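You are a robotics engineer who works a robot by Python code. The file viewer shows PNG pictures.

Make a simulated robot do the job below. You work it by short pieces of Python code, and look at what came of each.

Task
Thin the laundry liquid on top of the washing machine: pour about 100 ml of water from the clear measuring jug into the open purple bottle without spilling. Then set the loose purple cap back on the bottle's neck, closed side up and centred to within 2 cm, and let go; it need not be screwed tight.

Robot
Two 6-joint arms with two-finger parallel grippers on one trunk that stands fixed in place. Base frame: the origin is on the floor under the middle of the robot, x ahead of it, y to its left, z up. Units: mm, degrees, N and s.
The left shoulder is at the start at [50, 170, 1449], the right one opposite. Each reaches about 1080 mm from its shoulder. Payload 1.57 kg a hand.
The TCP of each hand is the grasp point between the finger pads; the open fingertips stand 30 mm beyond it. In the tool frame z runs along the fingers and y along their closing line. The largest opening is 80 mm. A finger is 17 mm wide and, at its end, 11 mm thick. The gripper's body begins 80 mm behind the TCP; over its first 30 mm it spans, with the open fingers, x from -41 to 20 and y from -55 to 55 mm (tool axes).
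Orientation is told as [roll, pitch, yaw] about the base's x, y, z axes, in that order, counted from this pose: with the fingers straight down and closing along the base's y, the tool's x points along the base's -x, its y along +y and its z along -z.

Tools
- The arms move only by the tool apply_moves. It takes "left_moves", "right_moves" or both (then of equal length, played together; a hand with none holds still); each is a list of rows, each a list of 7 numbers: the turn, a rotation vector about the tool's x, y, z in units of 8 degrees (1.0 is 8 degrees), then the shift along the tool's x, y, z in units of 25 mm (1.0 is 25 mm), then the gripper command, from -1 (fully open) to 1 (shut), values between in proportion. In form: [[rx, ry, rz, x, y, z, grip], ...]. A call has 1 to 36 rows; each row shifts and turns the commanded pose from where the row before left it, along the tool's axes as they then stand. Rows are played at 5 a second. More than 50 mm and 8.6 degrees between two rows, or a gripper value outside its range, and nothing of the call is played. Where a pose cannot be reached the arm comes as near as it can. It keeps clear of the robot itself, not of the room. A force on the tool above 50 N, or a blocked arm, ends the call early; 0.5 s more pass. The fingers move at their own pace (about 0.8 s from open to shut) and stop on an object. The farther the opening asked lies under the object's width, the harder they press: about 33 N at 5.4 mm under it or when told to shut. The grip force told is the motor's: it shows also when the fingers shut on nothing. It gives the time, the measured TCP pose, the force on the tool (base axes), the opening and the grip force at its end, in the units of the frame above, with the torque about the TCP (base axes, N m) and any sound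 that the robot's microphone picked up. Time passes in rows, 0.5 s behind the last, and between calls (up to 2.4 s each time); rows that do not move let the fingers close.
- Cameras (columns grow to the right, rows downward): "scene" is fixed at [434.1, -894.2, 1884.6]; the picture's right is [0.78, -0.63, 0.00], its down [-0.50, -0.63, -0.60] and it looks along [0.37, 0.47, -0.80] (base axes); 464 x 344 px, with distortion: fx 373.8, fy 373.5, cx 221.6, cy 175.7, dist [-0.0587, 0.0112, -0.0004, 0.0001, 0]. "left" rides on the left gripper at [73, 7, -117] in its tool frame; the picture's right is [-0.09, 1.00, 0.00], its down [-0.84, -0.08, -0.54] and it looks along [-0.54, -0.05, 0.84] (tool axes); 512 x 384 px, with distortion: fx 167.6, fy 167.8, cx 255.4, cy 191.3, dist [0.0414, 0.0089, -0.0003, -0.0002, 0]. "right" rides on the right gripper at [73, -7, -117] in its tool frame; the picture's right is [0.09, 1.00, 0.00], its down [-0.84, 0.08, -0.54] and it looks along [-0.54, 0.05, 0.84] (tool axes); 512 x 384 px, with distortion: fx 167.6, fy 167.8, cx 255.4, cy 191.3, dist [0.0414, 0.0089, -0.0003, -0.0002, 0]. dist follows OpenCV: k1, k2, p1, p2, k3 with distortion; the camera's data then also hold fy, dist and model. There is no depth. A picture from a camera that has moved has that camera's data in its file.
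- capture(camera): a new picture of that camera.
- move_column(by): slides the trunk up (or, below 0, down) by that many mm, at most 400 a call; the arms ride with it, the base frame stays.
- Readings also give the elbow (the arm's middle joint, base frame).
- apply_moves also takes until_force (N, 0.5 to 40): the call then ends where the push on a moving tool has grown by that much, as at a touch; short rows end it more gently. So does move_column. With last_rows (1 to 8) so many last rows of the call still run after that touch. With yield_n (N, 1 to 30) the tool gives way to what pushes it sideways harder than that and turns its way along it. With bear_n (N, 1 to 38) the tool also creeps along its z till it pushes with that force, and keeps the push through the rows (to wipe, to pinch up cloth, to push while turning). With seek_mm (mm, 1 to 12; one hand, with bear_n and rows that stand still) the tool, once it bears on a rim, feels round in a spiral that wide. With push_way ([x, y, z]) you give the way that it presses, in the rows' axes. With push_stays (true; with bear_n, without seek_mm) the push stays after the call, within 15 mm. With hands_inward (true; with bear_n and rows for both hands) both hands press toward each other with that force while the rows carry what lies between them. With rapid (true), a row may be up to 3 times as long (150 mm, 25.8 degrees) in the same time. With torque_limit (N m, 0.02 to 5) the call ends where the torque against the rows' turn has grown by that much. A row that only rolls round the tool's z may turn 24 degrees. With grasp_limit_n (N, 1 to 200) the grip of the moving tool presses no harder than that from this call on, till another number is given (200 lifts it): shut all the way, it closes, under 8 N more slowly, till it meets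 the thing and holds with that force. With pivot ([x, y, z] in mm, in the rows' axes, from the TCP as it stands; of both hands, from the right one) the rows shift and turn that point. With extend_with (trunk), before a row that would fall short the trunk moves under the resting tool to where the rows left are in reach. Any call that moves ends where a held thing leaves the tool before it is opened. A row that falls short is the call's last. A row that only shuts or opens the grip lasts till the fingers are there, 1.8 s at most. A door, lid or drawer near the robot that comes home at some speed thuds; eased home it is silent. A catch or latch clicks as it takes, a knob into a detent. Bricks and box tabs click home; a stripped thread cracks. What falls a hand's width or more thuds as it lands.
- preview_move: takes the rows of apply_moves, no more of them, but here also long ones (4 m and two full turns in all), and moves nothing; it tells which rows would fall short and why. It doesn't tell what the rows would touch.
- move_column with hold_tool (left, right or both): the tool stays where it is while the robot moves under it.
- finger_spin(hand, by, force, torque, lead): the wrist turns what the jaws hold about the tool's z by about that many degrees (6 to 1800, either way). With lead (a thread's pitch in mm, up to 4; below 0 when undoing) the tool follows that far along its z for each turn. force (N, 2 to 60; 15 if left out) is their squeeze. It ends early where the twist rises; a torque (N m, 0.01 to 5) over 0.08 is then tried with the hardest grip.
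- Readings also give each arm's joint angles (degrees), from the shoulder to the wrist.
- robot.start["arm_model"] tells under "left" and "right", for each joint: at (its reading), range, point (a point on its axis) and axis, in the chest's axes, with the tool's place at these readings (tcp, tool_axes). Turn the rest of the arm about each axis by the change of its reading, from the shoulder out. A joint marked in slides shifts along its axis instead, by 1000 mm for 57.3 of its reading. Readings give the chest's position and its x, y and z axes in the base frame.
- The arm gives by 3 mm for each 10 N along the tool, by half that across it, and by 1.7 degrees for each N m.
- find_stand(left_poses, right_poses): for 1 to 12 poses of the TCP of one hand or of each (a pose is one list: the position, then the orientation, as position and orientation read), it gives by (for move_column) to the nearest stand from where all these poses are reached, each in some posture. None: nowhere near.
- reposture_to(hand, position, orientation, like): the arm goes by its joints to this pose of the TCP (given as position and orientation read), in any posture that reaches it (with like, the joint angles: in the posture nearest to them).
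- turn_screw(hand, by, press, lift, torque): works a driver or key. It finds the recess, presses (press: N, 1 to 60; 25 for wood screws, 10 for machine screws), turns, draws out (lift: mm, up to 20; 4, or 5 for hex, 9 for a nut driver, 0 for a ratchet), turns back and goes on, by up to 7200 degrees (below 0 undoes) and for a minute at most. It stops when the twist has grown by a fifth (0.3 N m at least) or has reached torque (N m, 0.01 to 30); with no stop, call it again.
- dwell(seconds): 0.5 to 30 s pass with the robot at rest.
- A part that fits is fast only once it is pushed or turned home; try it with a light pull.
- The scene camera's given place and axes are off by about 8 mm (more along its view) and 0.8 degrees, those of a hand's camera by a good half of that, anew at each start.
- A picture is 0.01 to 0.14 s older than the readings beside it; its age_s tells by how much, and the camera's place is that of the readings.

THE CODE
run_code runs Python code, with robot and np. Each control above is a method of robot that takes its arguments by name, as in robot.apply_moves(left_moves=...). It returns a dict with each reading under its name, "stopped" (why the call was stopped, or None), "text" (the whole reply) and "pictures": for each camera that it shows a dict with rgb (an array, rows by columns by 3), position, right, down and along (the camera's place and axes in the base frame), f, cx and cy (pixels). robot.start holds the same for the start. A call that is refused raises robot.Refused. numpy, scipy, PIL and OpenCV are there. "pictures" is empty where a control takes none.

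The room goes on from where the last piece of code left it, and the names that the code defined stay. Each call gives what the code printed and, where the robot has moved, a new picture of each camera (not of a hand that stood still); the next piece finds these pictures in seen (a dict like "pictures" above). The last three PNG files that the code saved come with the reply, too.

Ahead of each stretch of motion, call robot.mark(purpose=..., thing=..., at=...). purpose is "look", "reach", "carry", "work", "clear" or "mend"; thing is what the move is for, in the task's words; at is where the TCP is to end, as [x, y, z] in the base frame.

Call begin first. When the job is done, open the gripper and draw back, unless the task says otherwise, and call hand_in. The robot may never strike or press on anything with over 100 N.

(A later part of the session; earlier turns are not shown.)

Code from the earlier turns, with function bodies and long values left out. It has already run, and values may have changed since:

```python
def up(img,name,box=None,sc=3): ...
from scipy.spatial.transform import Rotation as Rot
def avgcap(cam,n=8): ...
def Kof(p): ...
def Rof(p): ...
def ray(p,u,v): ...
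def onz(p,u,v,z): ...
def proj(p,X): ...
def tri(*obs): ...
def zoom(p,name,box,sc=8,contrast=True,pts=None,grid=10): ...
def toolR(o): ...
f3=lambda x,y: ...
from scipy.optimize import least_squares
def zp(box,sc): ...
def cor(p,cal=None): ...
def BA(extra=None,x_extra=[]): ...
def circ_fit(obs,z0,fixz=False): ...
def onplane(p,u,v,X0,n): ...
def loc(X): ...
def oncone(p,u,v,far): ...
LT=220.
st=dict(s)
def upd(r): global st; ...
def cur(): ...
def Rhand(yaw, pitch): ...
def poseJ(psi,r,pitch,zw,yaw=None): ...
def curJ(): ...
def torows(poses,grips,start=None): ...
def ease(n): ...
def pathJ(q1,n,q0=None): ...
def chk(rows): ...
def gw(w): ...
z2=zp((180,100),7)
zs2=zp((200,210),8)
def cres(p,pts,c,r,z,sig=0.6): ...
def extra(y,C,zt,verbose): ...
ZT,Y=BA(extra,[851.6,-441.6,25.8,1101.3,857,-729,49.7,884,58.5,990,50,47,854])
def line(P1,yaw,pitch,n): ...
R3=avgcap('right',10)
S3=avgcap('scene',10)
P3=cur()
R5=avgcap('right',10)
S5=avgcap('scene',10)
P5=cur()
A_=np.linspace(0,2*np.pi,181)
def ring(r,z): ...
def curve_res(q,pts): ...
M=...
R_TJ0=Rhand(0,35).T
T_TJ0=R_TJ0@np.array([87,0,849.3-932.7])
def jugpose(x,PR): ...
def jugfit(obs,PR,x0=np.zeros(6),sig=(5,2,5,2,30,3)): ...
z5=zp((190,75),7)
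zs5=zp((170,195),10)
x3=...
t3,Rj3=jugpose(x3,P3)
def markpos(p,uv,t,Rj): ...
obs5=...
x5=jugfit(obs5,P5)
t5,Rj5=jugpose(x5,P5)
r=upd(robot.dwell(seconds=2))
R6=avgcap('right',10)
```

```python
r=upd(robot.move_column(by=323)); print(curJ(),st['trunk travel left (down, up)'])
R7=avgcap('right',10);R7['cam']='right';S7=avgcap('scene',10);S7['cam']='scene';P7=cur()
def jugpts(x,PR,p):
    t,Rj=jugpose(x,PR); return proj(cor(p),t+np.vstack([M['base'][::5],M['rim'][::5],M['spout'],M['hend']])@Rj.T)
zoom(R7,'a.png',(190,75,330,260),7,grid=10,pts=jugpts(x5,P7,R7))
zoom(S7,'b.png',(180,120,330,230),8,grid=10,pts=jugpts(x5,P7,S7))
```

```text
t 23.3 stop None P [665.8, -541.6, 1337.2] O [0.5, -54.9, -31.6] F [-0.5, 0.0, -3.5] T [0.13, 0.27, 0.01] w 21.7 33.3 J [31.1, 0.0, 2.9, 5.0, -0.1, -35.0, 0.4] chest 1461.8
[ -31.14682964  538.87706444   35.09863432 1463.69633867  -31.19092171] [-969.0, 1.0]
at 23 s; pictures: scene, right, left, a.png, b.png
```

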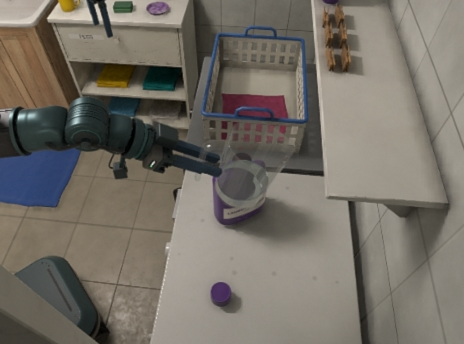

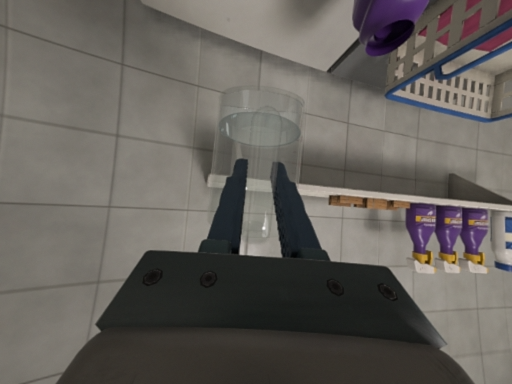

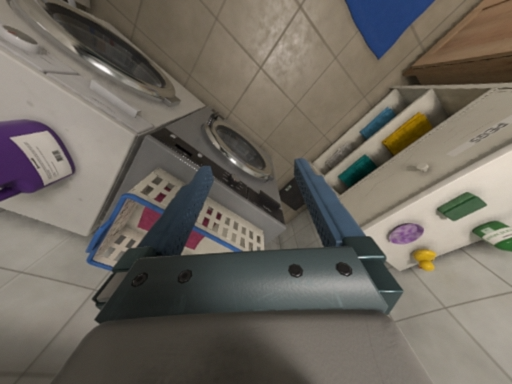

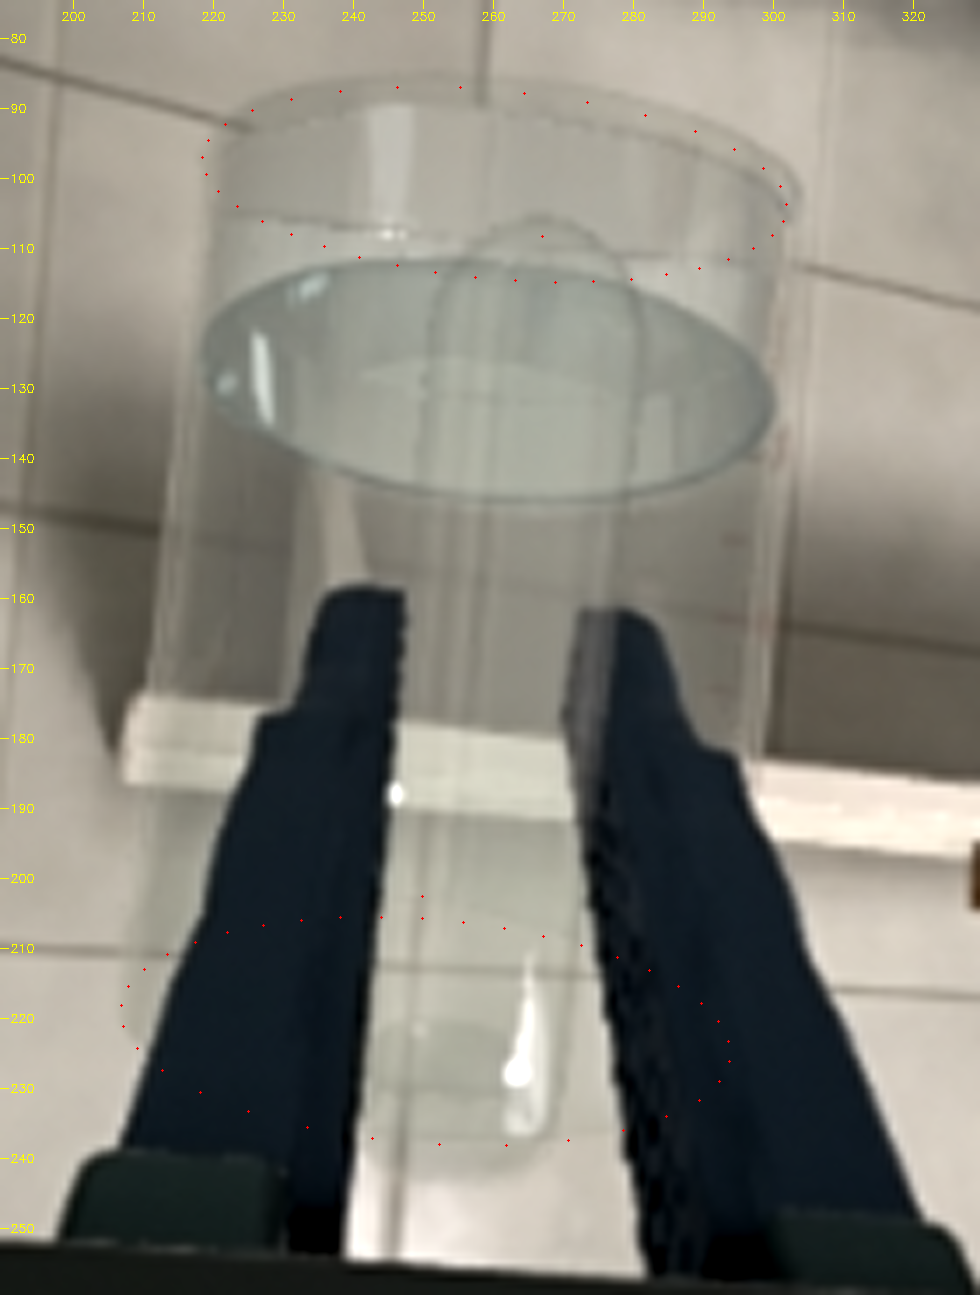

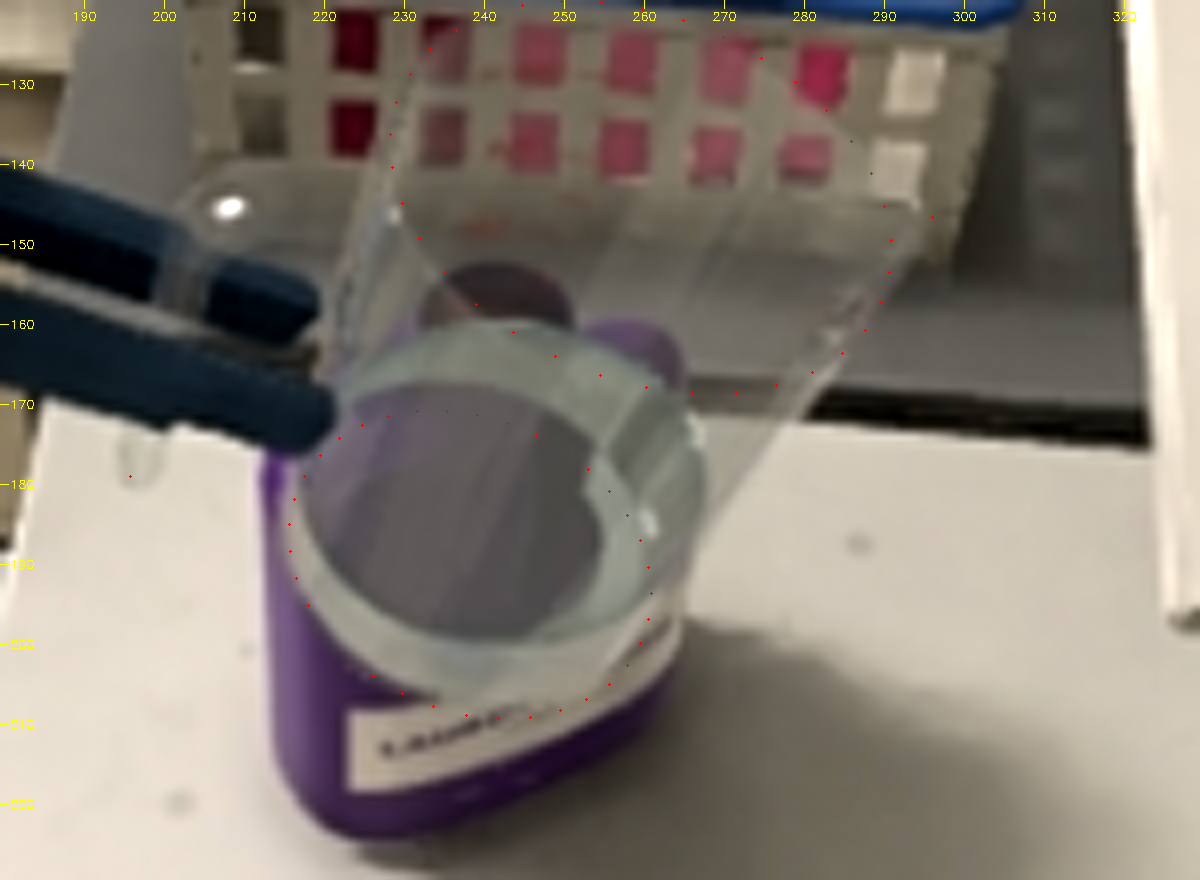

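```python
NECK=np.array([Y[0],Y[1],Y[3]]); xj=x5.copy(); xj[4]+=0.7; xj[0]-=1
def lipT(x):
    t,Rj=jugpose(x,(np.zeros(3),np.eye(3))); return t+Rj@M['spout']
LIP=lipT(xj);print(LIP)
def lip_pose(xy,yaw,pitch,zw):
    R=Rhand(yaw,pitch); o=R@LIP; P=np.r_[np.array(xy)-o[:2],zw+LT*R[2,2]]; return P,R
def lip_now(): P,R=cur(); return P+R@LIP
def lip_path(xy,yaw,pitch,n,ts=None):
    q=curJ(); a=np.r_[lip_now()[:2],q[4],q[2]]; b=np.r_[xy,yaw,pitch]
    return [lip_pose(c[:2],c[2],c[3],q[3]) for c in [a+(b-a)*t for t in (ease(n) if ts is None else ts)]]
PY=-18.8; UP=np.array([np.cos(np.radians(PY)),np.sin(np.radians(PY)),0]); VP=np.array([-UP[1],UP[0],0])
ps=lip_path((NECK-6*UP)[:2],PY,73,22)
for PR in ps[::3]:
    t,Rj=jugpose(xj,PR); print((PR[0]+PR[1]@LIP).round(),(t+Rj@[49,0,0]).round())
rows=torows(ps,1); chk(rows)
# water kept at a tilt, for a weir at (r,z) in the jug
gx,gy,gz=np.meshgrid(np.arange(-60,60,1.)+.5,np.arange(-60,60,1.)+.5,np.arange(3.4,145,1.)+.5,indexing='ij')
ins=np.hypot(gx,gy)<47.6+(gz-3.4)*9.2/142; gx,gz=gx[ins],gz[ins]
def kept(th,w): 
    th=np.radians(th); return ((-gx*np.sin(th)+gz*np.cos(th))<(-w[0]*np.sin(th)+w[1]*np.cos(th))).sum()/1000
for th in range(58,80,2): print(th,kept(th,(70,144)),kept(th,(56.8,145)),kept(th,(55,120)))
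```

```text
[-110.76041987   -1.54938467  128.65739473]
[ 810. -629. 1352.] [ 760. -600. 1220.]
[ 813. -614. 1334.] [ 756. -582. 1204.]
[ 818. -585. 1300.] [ 749. -549. 1178.]
[ 825. -549. 1260.] [ 741. -509. 1148.]
[ 832. -511. 1221.] [ 734. -469. 1123.]
[ 839. -476. 1190.] [ 729. -434. 1105.]
[ 843. -451. 1170.] [ 726. -410. 1096.]
[ 845. -442. 1163.] [ 725. -401. 1093.]
max step 2.7112662570398993 11.954328271193873 every row is in reach
58 277.064 428.706 277.064
60 236.138 384.41 247.03
62 197.832 341.684 218.52
64 162.32 300.592 191.378
66 129.586 261.118 165.816
68 100.078 223.614 141.578
70 73.682 188.182 119.028
72 50.482 154.744 97.708
74 31.082 123.578 78.094
76 15.612 94.536 59.626
78 5.4 68.888 43.584
at 23 s; pictures: scene
```

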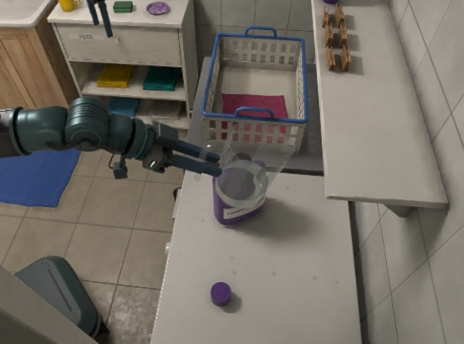

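```python
robot.mark(purpose='carry',thing='clear measuring jug',at=ps[-1][0].round().tolist())
r=upd(robot.apply_moves(right_moves=rows)); print(curJ(),lip_now())
def snap(n=10):
    R=avgcap('right',n);R['cam']='right';S=avgcap('scene',n);S['cam']='scene';return R,S,cur()
R8,S8,P8=snap()
def neckpts(p): return proj(cor(p),NECK+ring(25.7,0)[::6])
zoom(R8,'a.png',(190,75,330,260),7,grid=10,pts=np.vstack([jugpts(xj,P8,R8),neckpts(R8)]))
zoom(S8,'b.png',(160,70,290,190),9,grid=10,pts=np.vstack([jugpts(xj,P8,S8),neckpts(S8)]))
```

```text
t 28.1 stop None P [710.8, -393.6, 1252.0] O [-0.3, -17.3, -18.7] F [0.4, 0.2, -3.8] T [0.07, 0.13, -0.03] w 21.7 33.2 J [18.6, 0.0, 5.5, 7.6, -0.3, -72.6, 0.2] chest 1464.3
[ -18.581206    631.83711311   72.69957373 1462.04449661  -18.78921321] [ 846.49147138 -441.87593028 1162.1097582 ]
at 29 s; pictures: scene, right, a.png, b.png
```

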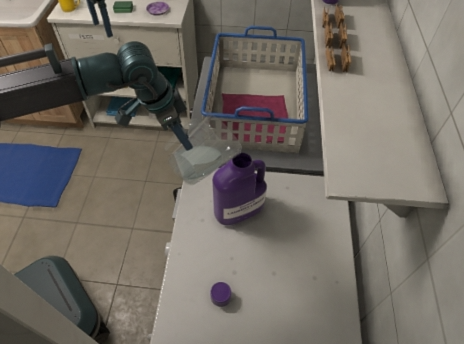

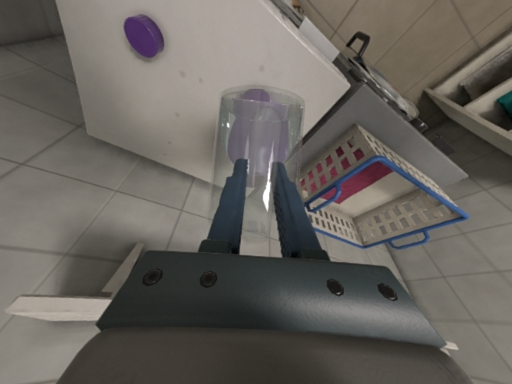

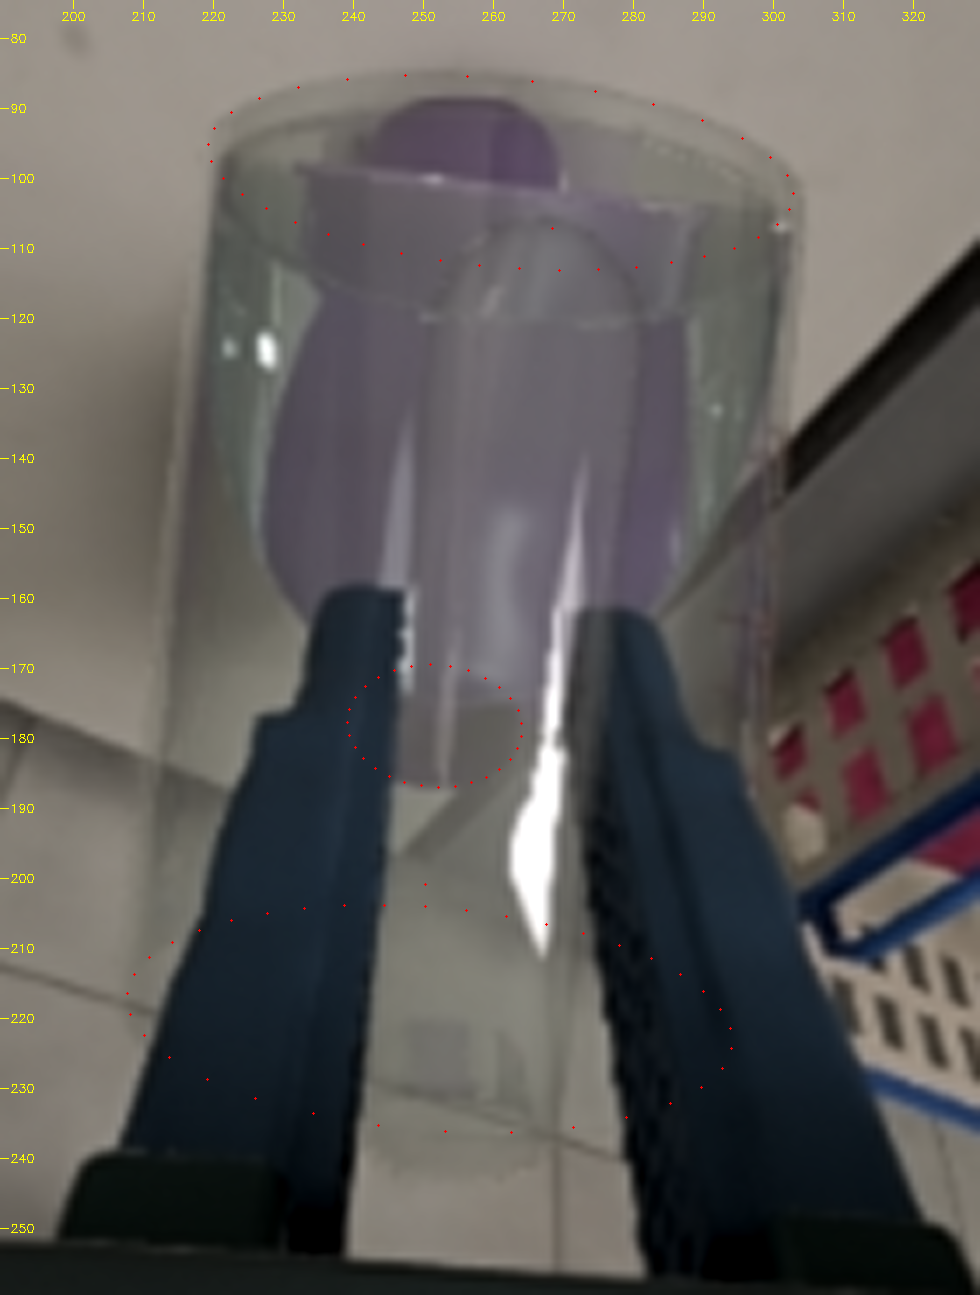

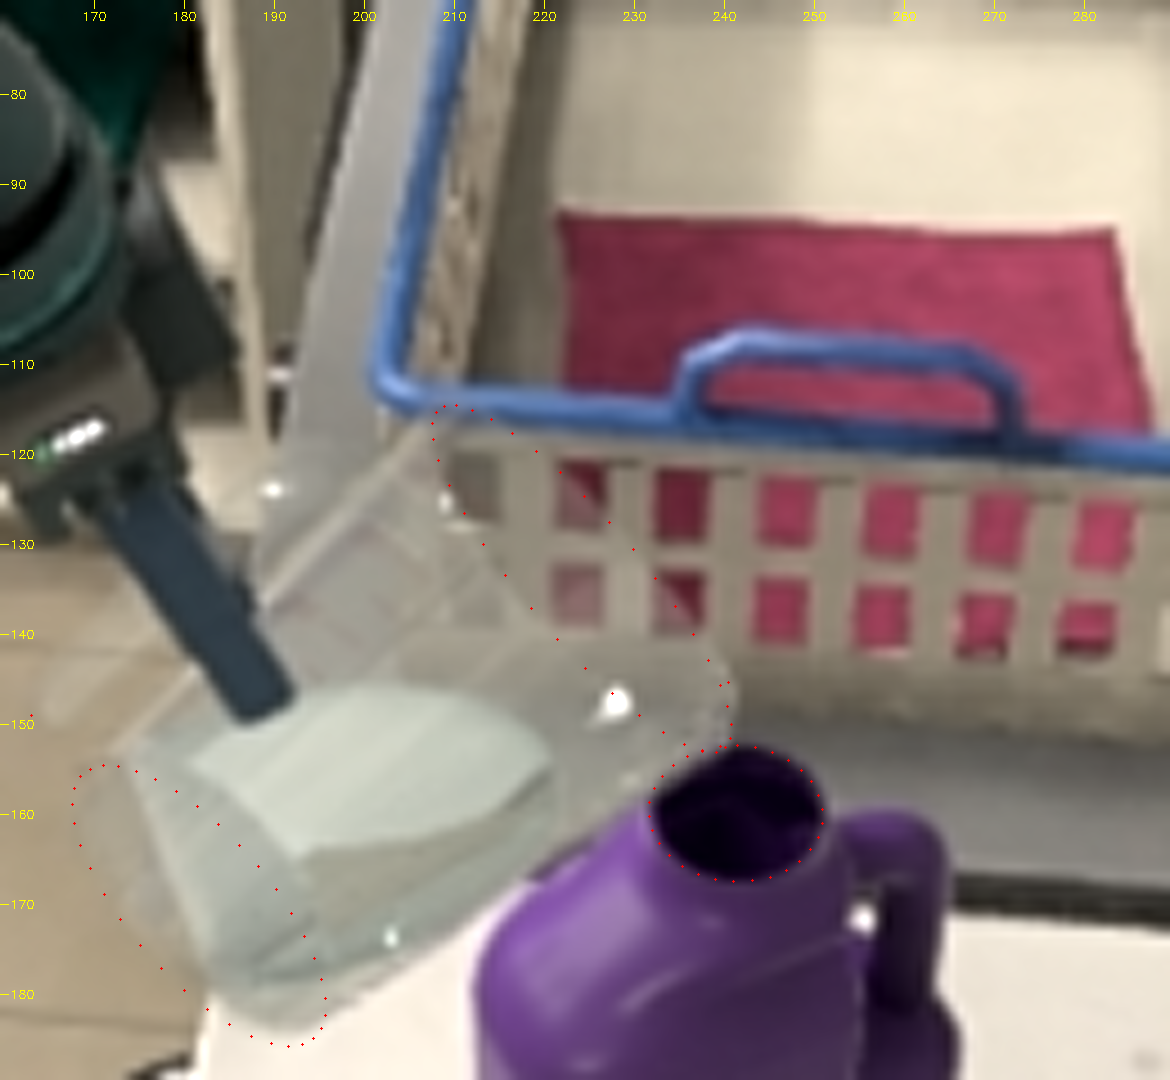

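```python
r=upd(robot.dwell(seconds=4)); W0=r['right_mean force']; print(W0)
AIM=(NECK-6*UP)[:2]
ps=lip_path(AIM,PY,80.5,10); rows=torows(ps,1)+[[0,0,0,0,0,0,1]]*4
robot.mark(purpose='work',thing='water from the clear measuring jug into the purple bottle',at=ps[-1][0].round().tolist())
r=upd(robot.apply_moves(right_moves=rows)); print(curJ(),lip_now(),r.get('right_mean force'))
def look(pts=True):
    global Rn,Sn,Pn
    Rn,Sn,Pn=snap()
    zoom(Rn,'a.png',(200,80,320,240),7,grid=10,pts=np.vstack([jugpts(xj,Pn,Rn),neckpts(Rn)]) if pts else None)
    zoom(Sn,'b.png',(165,100,275,190),11,grid=10,pts=np.vstack([jugpts(xj,Pn,Sn),neckpts(Sn)]) if pts else None)
look(); R9,S9,P9=Rn,Sn,Pn
```

```text
t 32.6 stop None P [710.8, -393.7, 1252.1] O [-0.3, -17.3, -18.7] F [-0.3, 0.5, -3.8] T [0.02, 0.1, 0.04] w 21.7 32.7 J [18.7, 0.0, 5.5, 7.6, -0.3, -72.6, 0.2] chest 1464.3
[0.03, -0.05, -3.92]
t 35.4 stop None P [721.9, -397.5, 1245.6] O [0.2, -10.2, -18.7] F [-0.6, 0.1, -0.3] T [-0.05, -0.27, 0.03] w 21.7 33.2 J [18.9, 0.0, 6.7, 8.7, 0.2, -79.8, -0.2] chest 1464.3
[ -18.76371669  670.0637641    79.79988023 1462.12171462  -18.66458291] [ 846.3838673  -440.79706196 1138.58538592] [-0.59, 0.63, -0.33]
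at 35 s; pictures: scene, right, a.png, b.png
```

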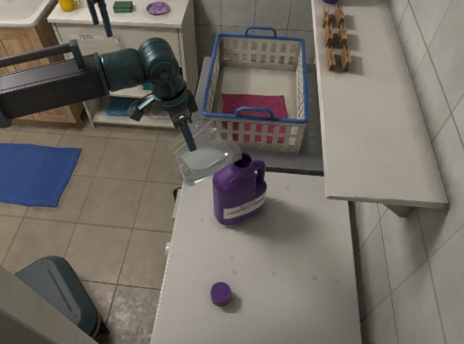

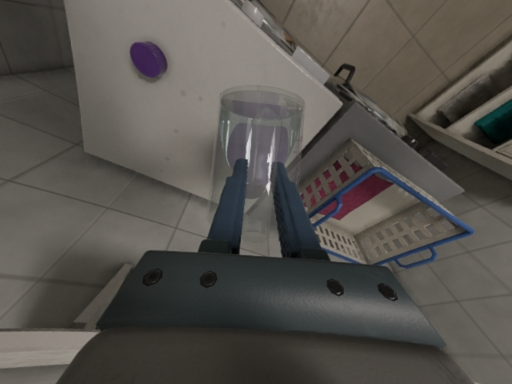

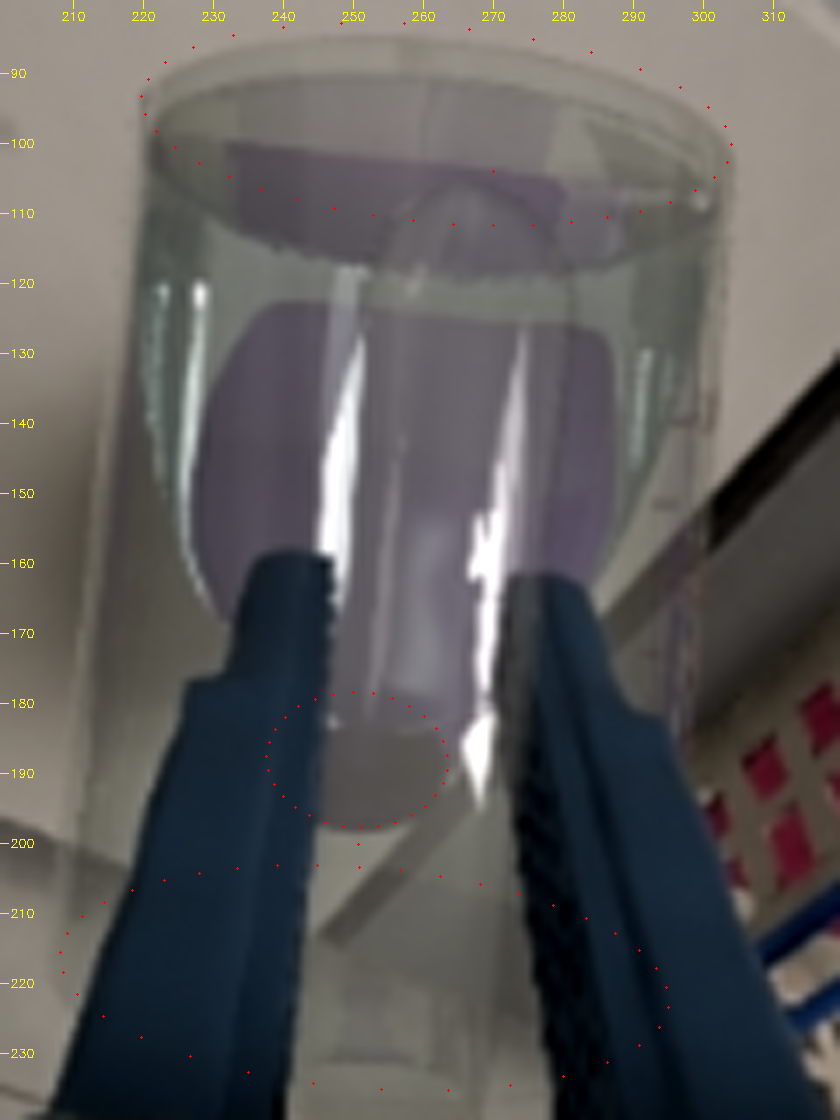

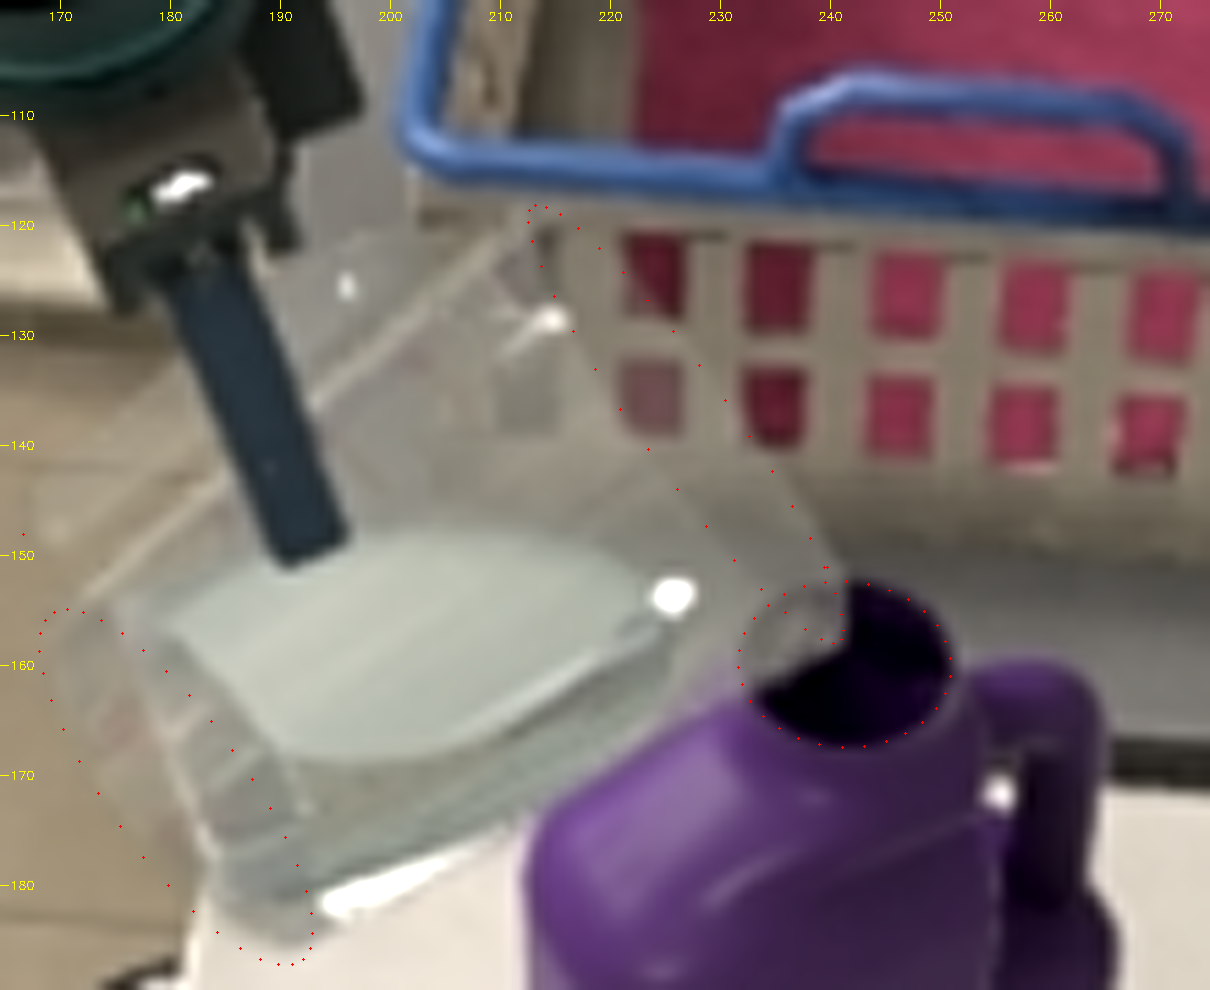

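```python
zoom(R5,'a.png',(325,180,455,290),8,grid=10,pts=neckpts(R5))
zoom(R7,'b.png',(340,0,440,70),10,grid=10,pts=neckpts(R7))
zoom(S9,'c.png',(205,135,265,185),20,grid=10)
print(r['text'])
```

```text
clock: 35.4
left_position: [792.6, 169.8, 1242.9]
left_orientation: [0.0, 0.1, 0.0]
left_force: [-0.5, 0.4, 0.0]
left_mean force: [-0.16, 0.07, 0.02]
left_torque: [0.02, 0.0, -0.01]
left_width: 80.0
left_finger_force: 0.1
left_joint angles: [0.0, 0.0, 8.6, 11.0, 0.0, -90.0, 0.0]
left_elbow: [692.3, 170.4, 1465.7]
right_position: [721.9, -397.5, 1245.6]
right_orientation: [0.2, -10.2, -18.7]
right_force: [-0.6, 0.1, -0.3]
right_mean force: [-0.59, 0.63, -0.33]
right_torque: [-0.05, -0.27, 0.03]
right_width: 21.7
right_finger_force: 33.2
right_joint angles: [18.9, 0.0, 6.7, 8.7, 0.2, -79.8, -0.2]
right_elbow: [586.0, -354.9, 1467.3]
right joints allow a turn about the tool's z of: [170.0, -170.0]
trunk travel left (down, up): [-969.0, 1.0]
chest position: [2.1, -0.8, 1464.3]
chest axes: [[1.0, 0.0, -0.0015], [0.0, 1.0, 0.0003], [0.0015, -0.0003, 1.0]]
at 35 s; pictures: a.png, b.png, c.png
```

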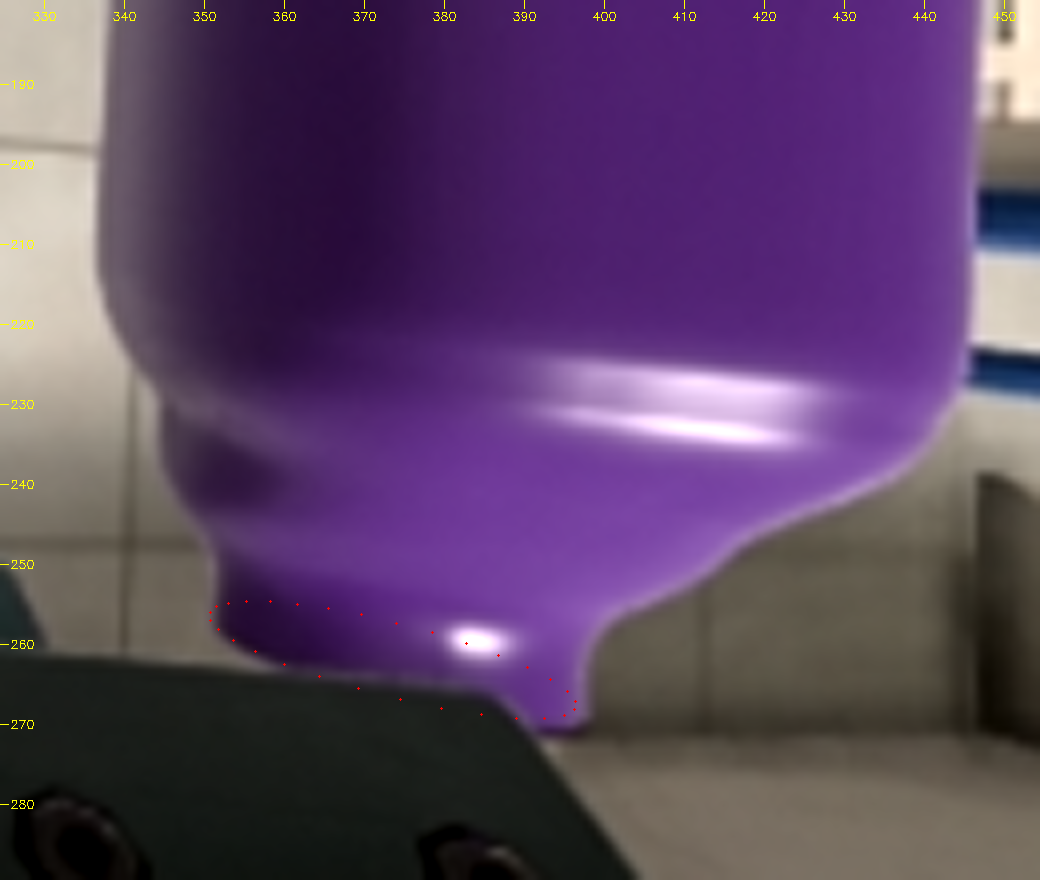

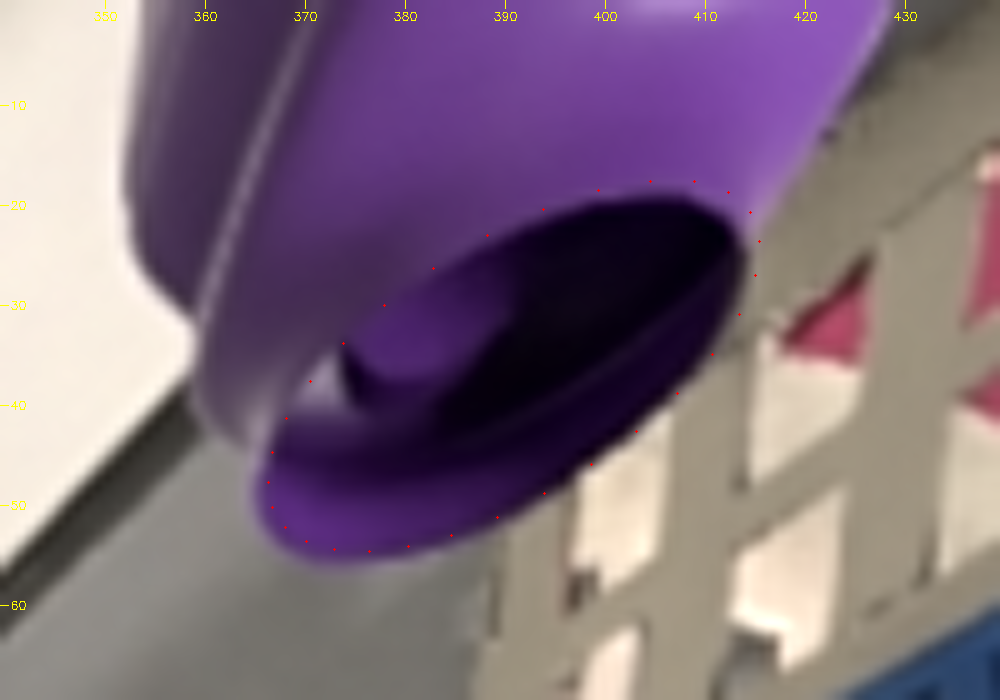

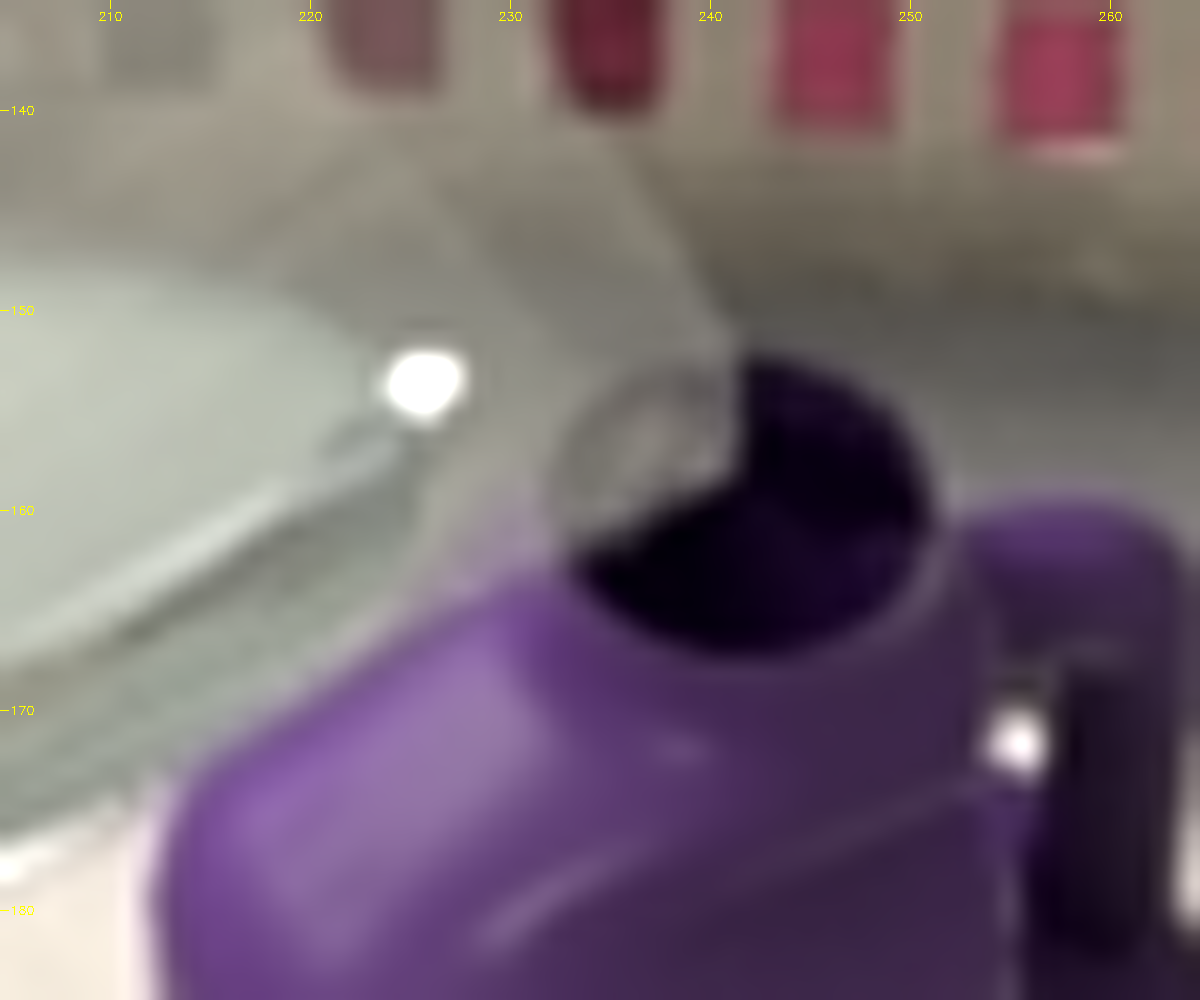

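```python
Fs=[];Ts=[]
for i in range(3):
    r=upd(robot.dwell(seconds=0.5)); Fs.append(r['right_mean force']);Ts.append(r['right_torque'])
F=np.mean(Fs,0)-[0,0,-3.95];T=np.mean(Ts,0)-0.085*VP;print(F,T)
P,R=cur(); r0=np.cross(F,T)/(F@F)*1000
for z in (1140,1120,1100): print(P+r0+F*(z-P[2]-r0[2])/F[2])
look(False)
```

```text
t 35.9 stop None P [721.9, -397.5, 1245.6] O [0.2, -10.2, -18.7] F [-0.6, -0.2, 0.6] T [-0.06, -0.28, 0.04] w 21.7 33.3 J [18.9, 0.0, 6.7, 8.7, 0.3, -79.8, -0.2] chest 1464.3
t 36.4 stop None P [721.8, -397.5, 1245.6] O [0.2, -10.2, -18.7] F [-1.4, 0.1, 0.1] T [-0.08, -0.25, 0.04] w 21.7 32.9 J [18.9, 0.0, 6.7, 8.7, 0.3, -79.8, -0.2] chest 1464.3
t 36.9 stop None P [721.8, -397.5, 1245.6] O [0.2, -10.2, -18.7] F [-2.2, 0.3, -1.2] T [-0.04, -0.3, 0.01] w 21.7 33.2 J [18.9, 0.0, 6.7, 8.7, 0.3, -79.8, -0.2] chest 1464.3
[-0.93333333  0.67333333  4.22333333] [-0.08739258 -0.35713185  0.03      ]
[ 829.43067986 -435.40019586 1140.        ]
[ 833.85056936 -438.58883043 1120.        ]
[ 838.27045886 -441.777465   1100.        ]
at 37 s; pictures: scene, a.png, b.png
```

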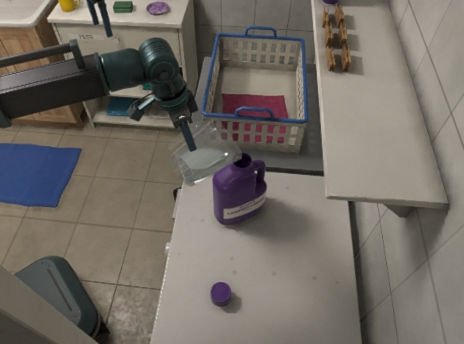

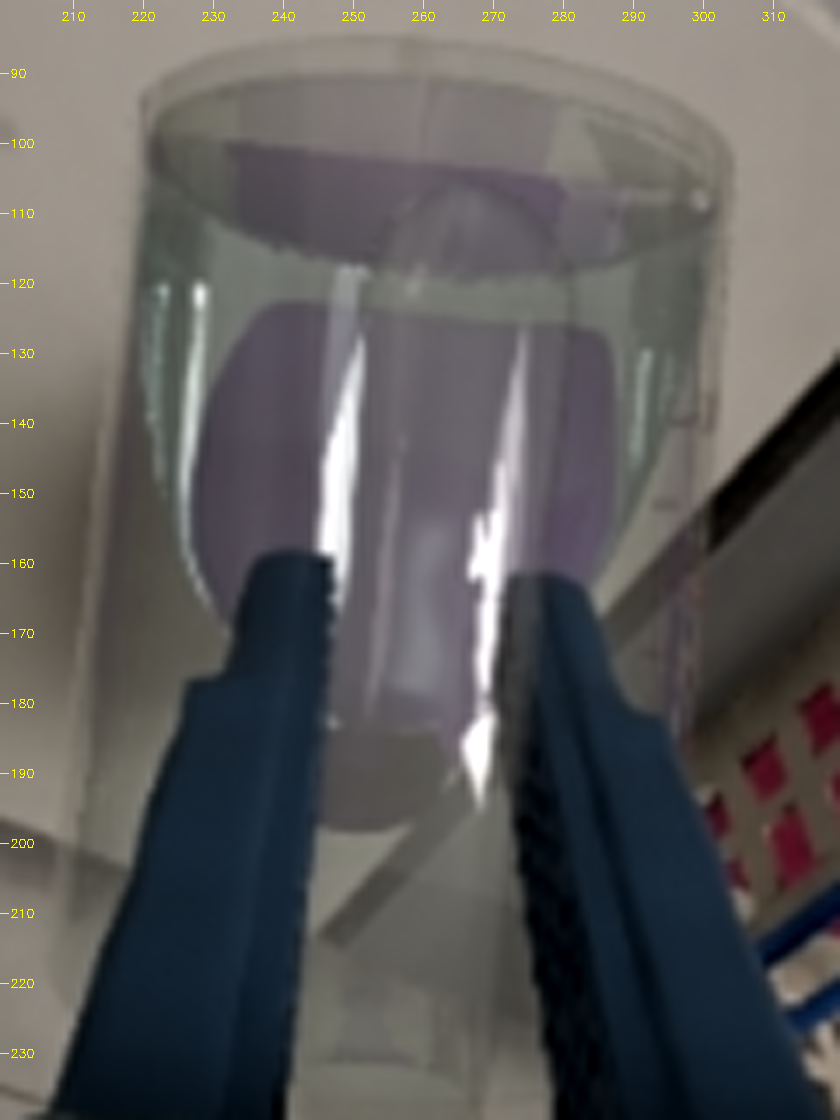

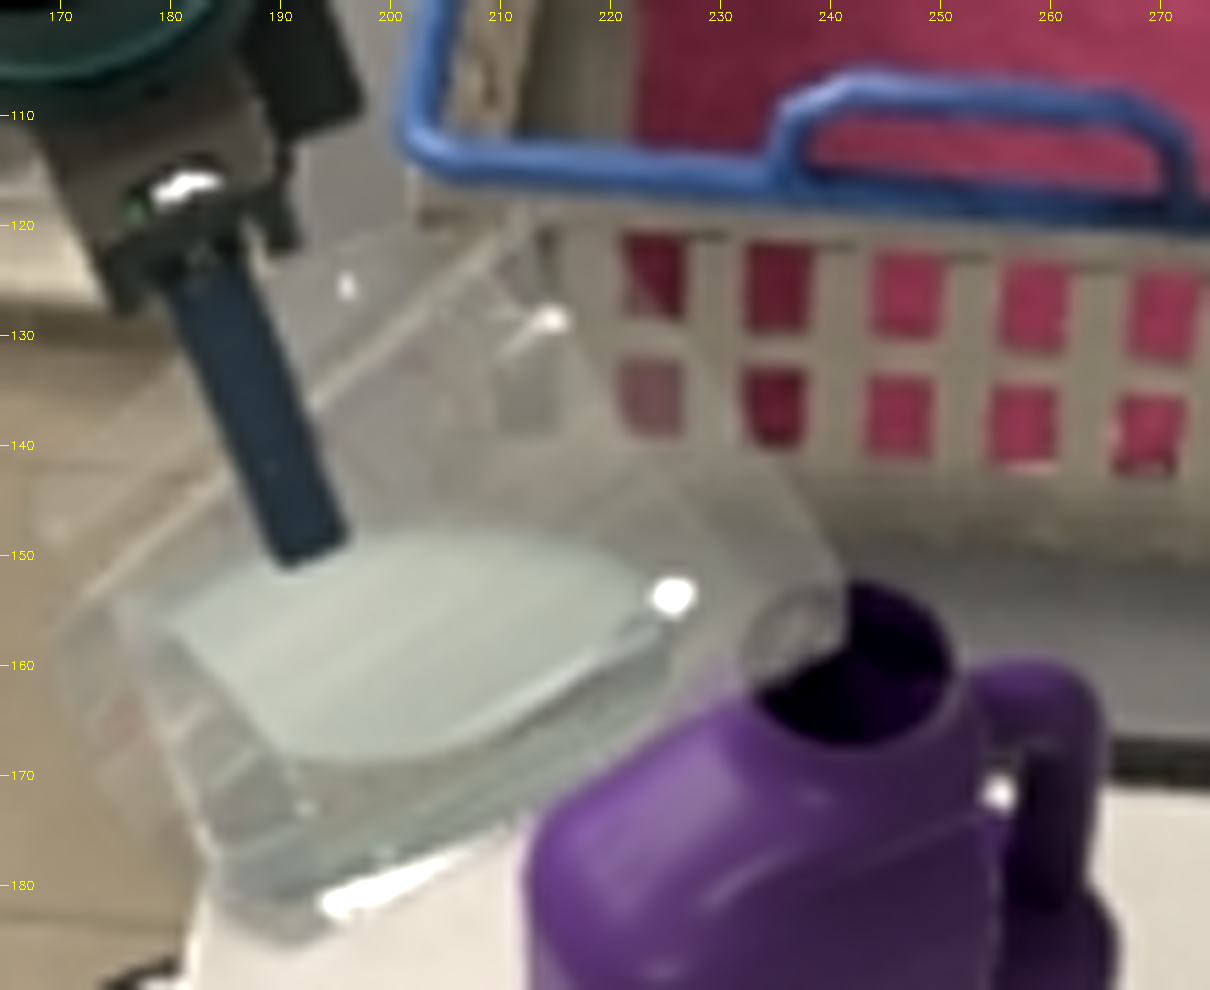

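```python
ZN=1141.
q=curJ(); PSI2=-30.5; P_UP=35-xj[4]+0.3
Pe,Re=poseJ(PSI2,540,P_UP,q[3]); lipE=Pe+Re@LIP
n=24; t=np.arange(1,n+1)/n; sm=lambda t:(lambda u:u*u*(3-2*u))(np.clip(t,0,1))
l0=lip_now()[:2]
ps=[lip_pose(l0+(lipE[:2]-l0)*sm((a-.12)/.88),q[4]+(PSI2-q[4])*sm((a-.12)/.88),q[2]+(P_UP-q[2])*sm(a),q[3]) for a in t]
for PR in ps[1::3]+ps[-1:]:
    tt,Rj=jugpose(xj,PR); l=PR[0]+PR[1]@LIP; print(l.round(),round((l[0]-l[1])/2**.5),(tt).round())
rows=torows(ps,1); chk(rows)
robot.mark(purpose='mend',thing='clear measuring jug',at=[round(Pe[0]),round(Pe[1]),940])
r=upd(robot.apply_moves(right_moves=rows)); print(curJ())
r=upd(robot.move_column(by=-400)); print(curJ())
Rn,Sn,Pn=snap(); R10,S10,P10=Rn,Sn,Pn
zoom(Rn,'a.png',(190,75,330,260),7,grid=10,pts=jugpts(xj,Pn,Rn))
zoom(Sn,'b.png',(170,195,300,295),9,grid=10,pts=jugpts(xj,Pn,Sn))
tt,Rj=jugpose(xj,Pn);print(tt,Rj[:,2])
```

```text
[ 846. -441. 1142.] 910 [ 696. -389. 1127.]
[ 846. -446. 1160.] 914 [ 698. -394. 1130.]
[ 844. -469. 1195.] 928 [ 703. -416. 1141.]
[ 841. -504. 1245.] 951 [ 713. -450. 1165.]
[ 837. -543. 1305.] 976 [ 728. -492. 1200.]
[ 834. -582. 1365.] 1001 [ 745. -535. 1240.]
[ 831. -613. 1413.] 1021 [ 759. -572. 1276.]
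[ 830. -630. 1439.] 1032 [ 767. -592. 1296.]
[ 829. -631. 1441.] 1033 [ 768. -594. 1298.]
max step 3.761261996007639 15.041583450662385 every row is in reach
t 42.3 stop None P [695.3, -549.9, 1380.0] O [-0.9, -67.9, -29.8] F [0.5, -0.1, -4.4] T [0.14, 0.28, 0.02] w 21.7 32.9 J [30.4, 0.0, 3.1, 5.0, -0.8, -22.0, 0.5] chest 1464.3
[ -30.37722464  544.62621659   22.09718731 1462.75912684  -30.63388548]
t 47.3 stop None P [694.5, -549.3, 980.2] O [-0.9, -68.1, -29.7] F [0.0, 0.5, -3.6] T [0.14, 0.26, -0.01] w 21.7 33.1 J [30.3, 0.0, 3.1, 5.0, -1.0, -21.8, 0.7] chest 1062.6
[ -30.40317452  543.3429277    21.89721351 1062.24718896  -30.53506218]
[ 768.09605967 -594.31276343  893.34297629] [0.02551604 0.00114902 0.99967375]
at 47 s; pictures: scene, right, left, a.png, b.png
```

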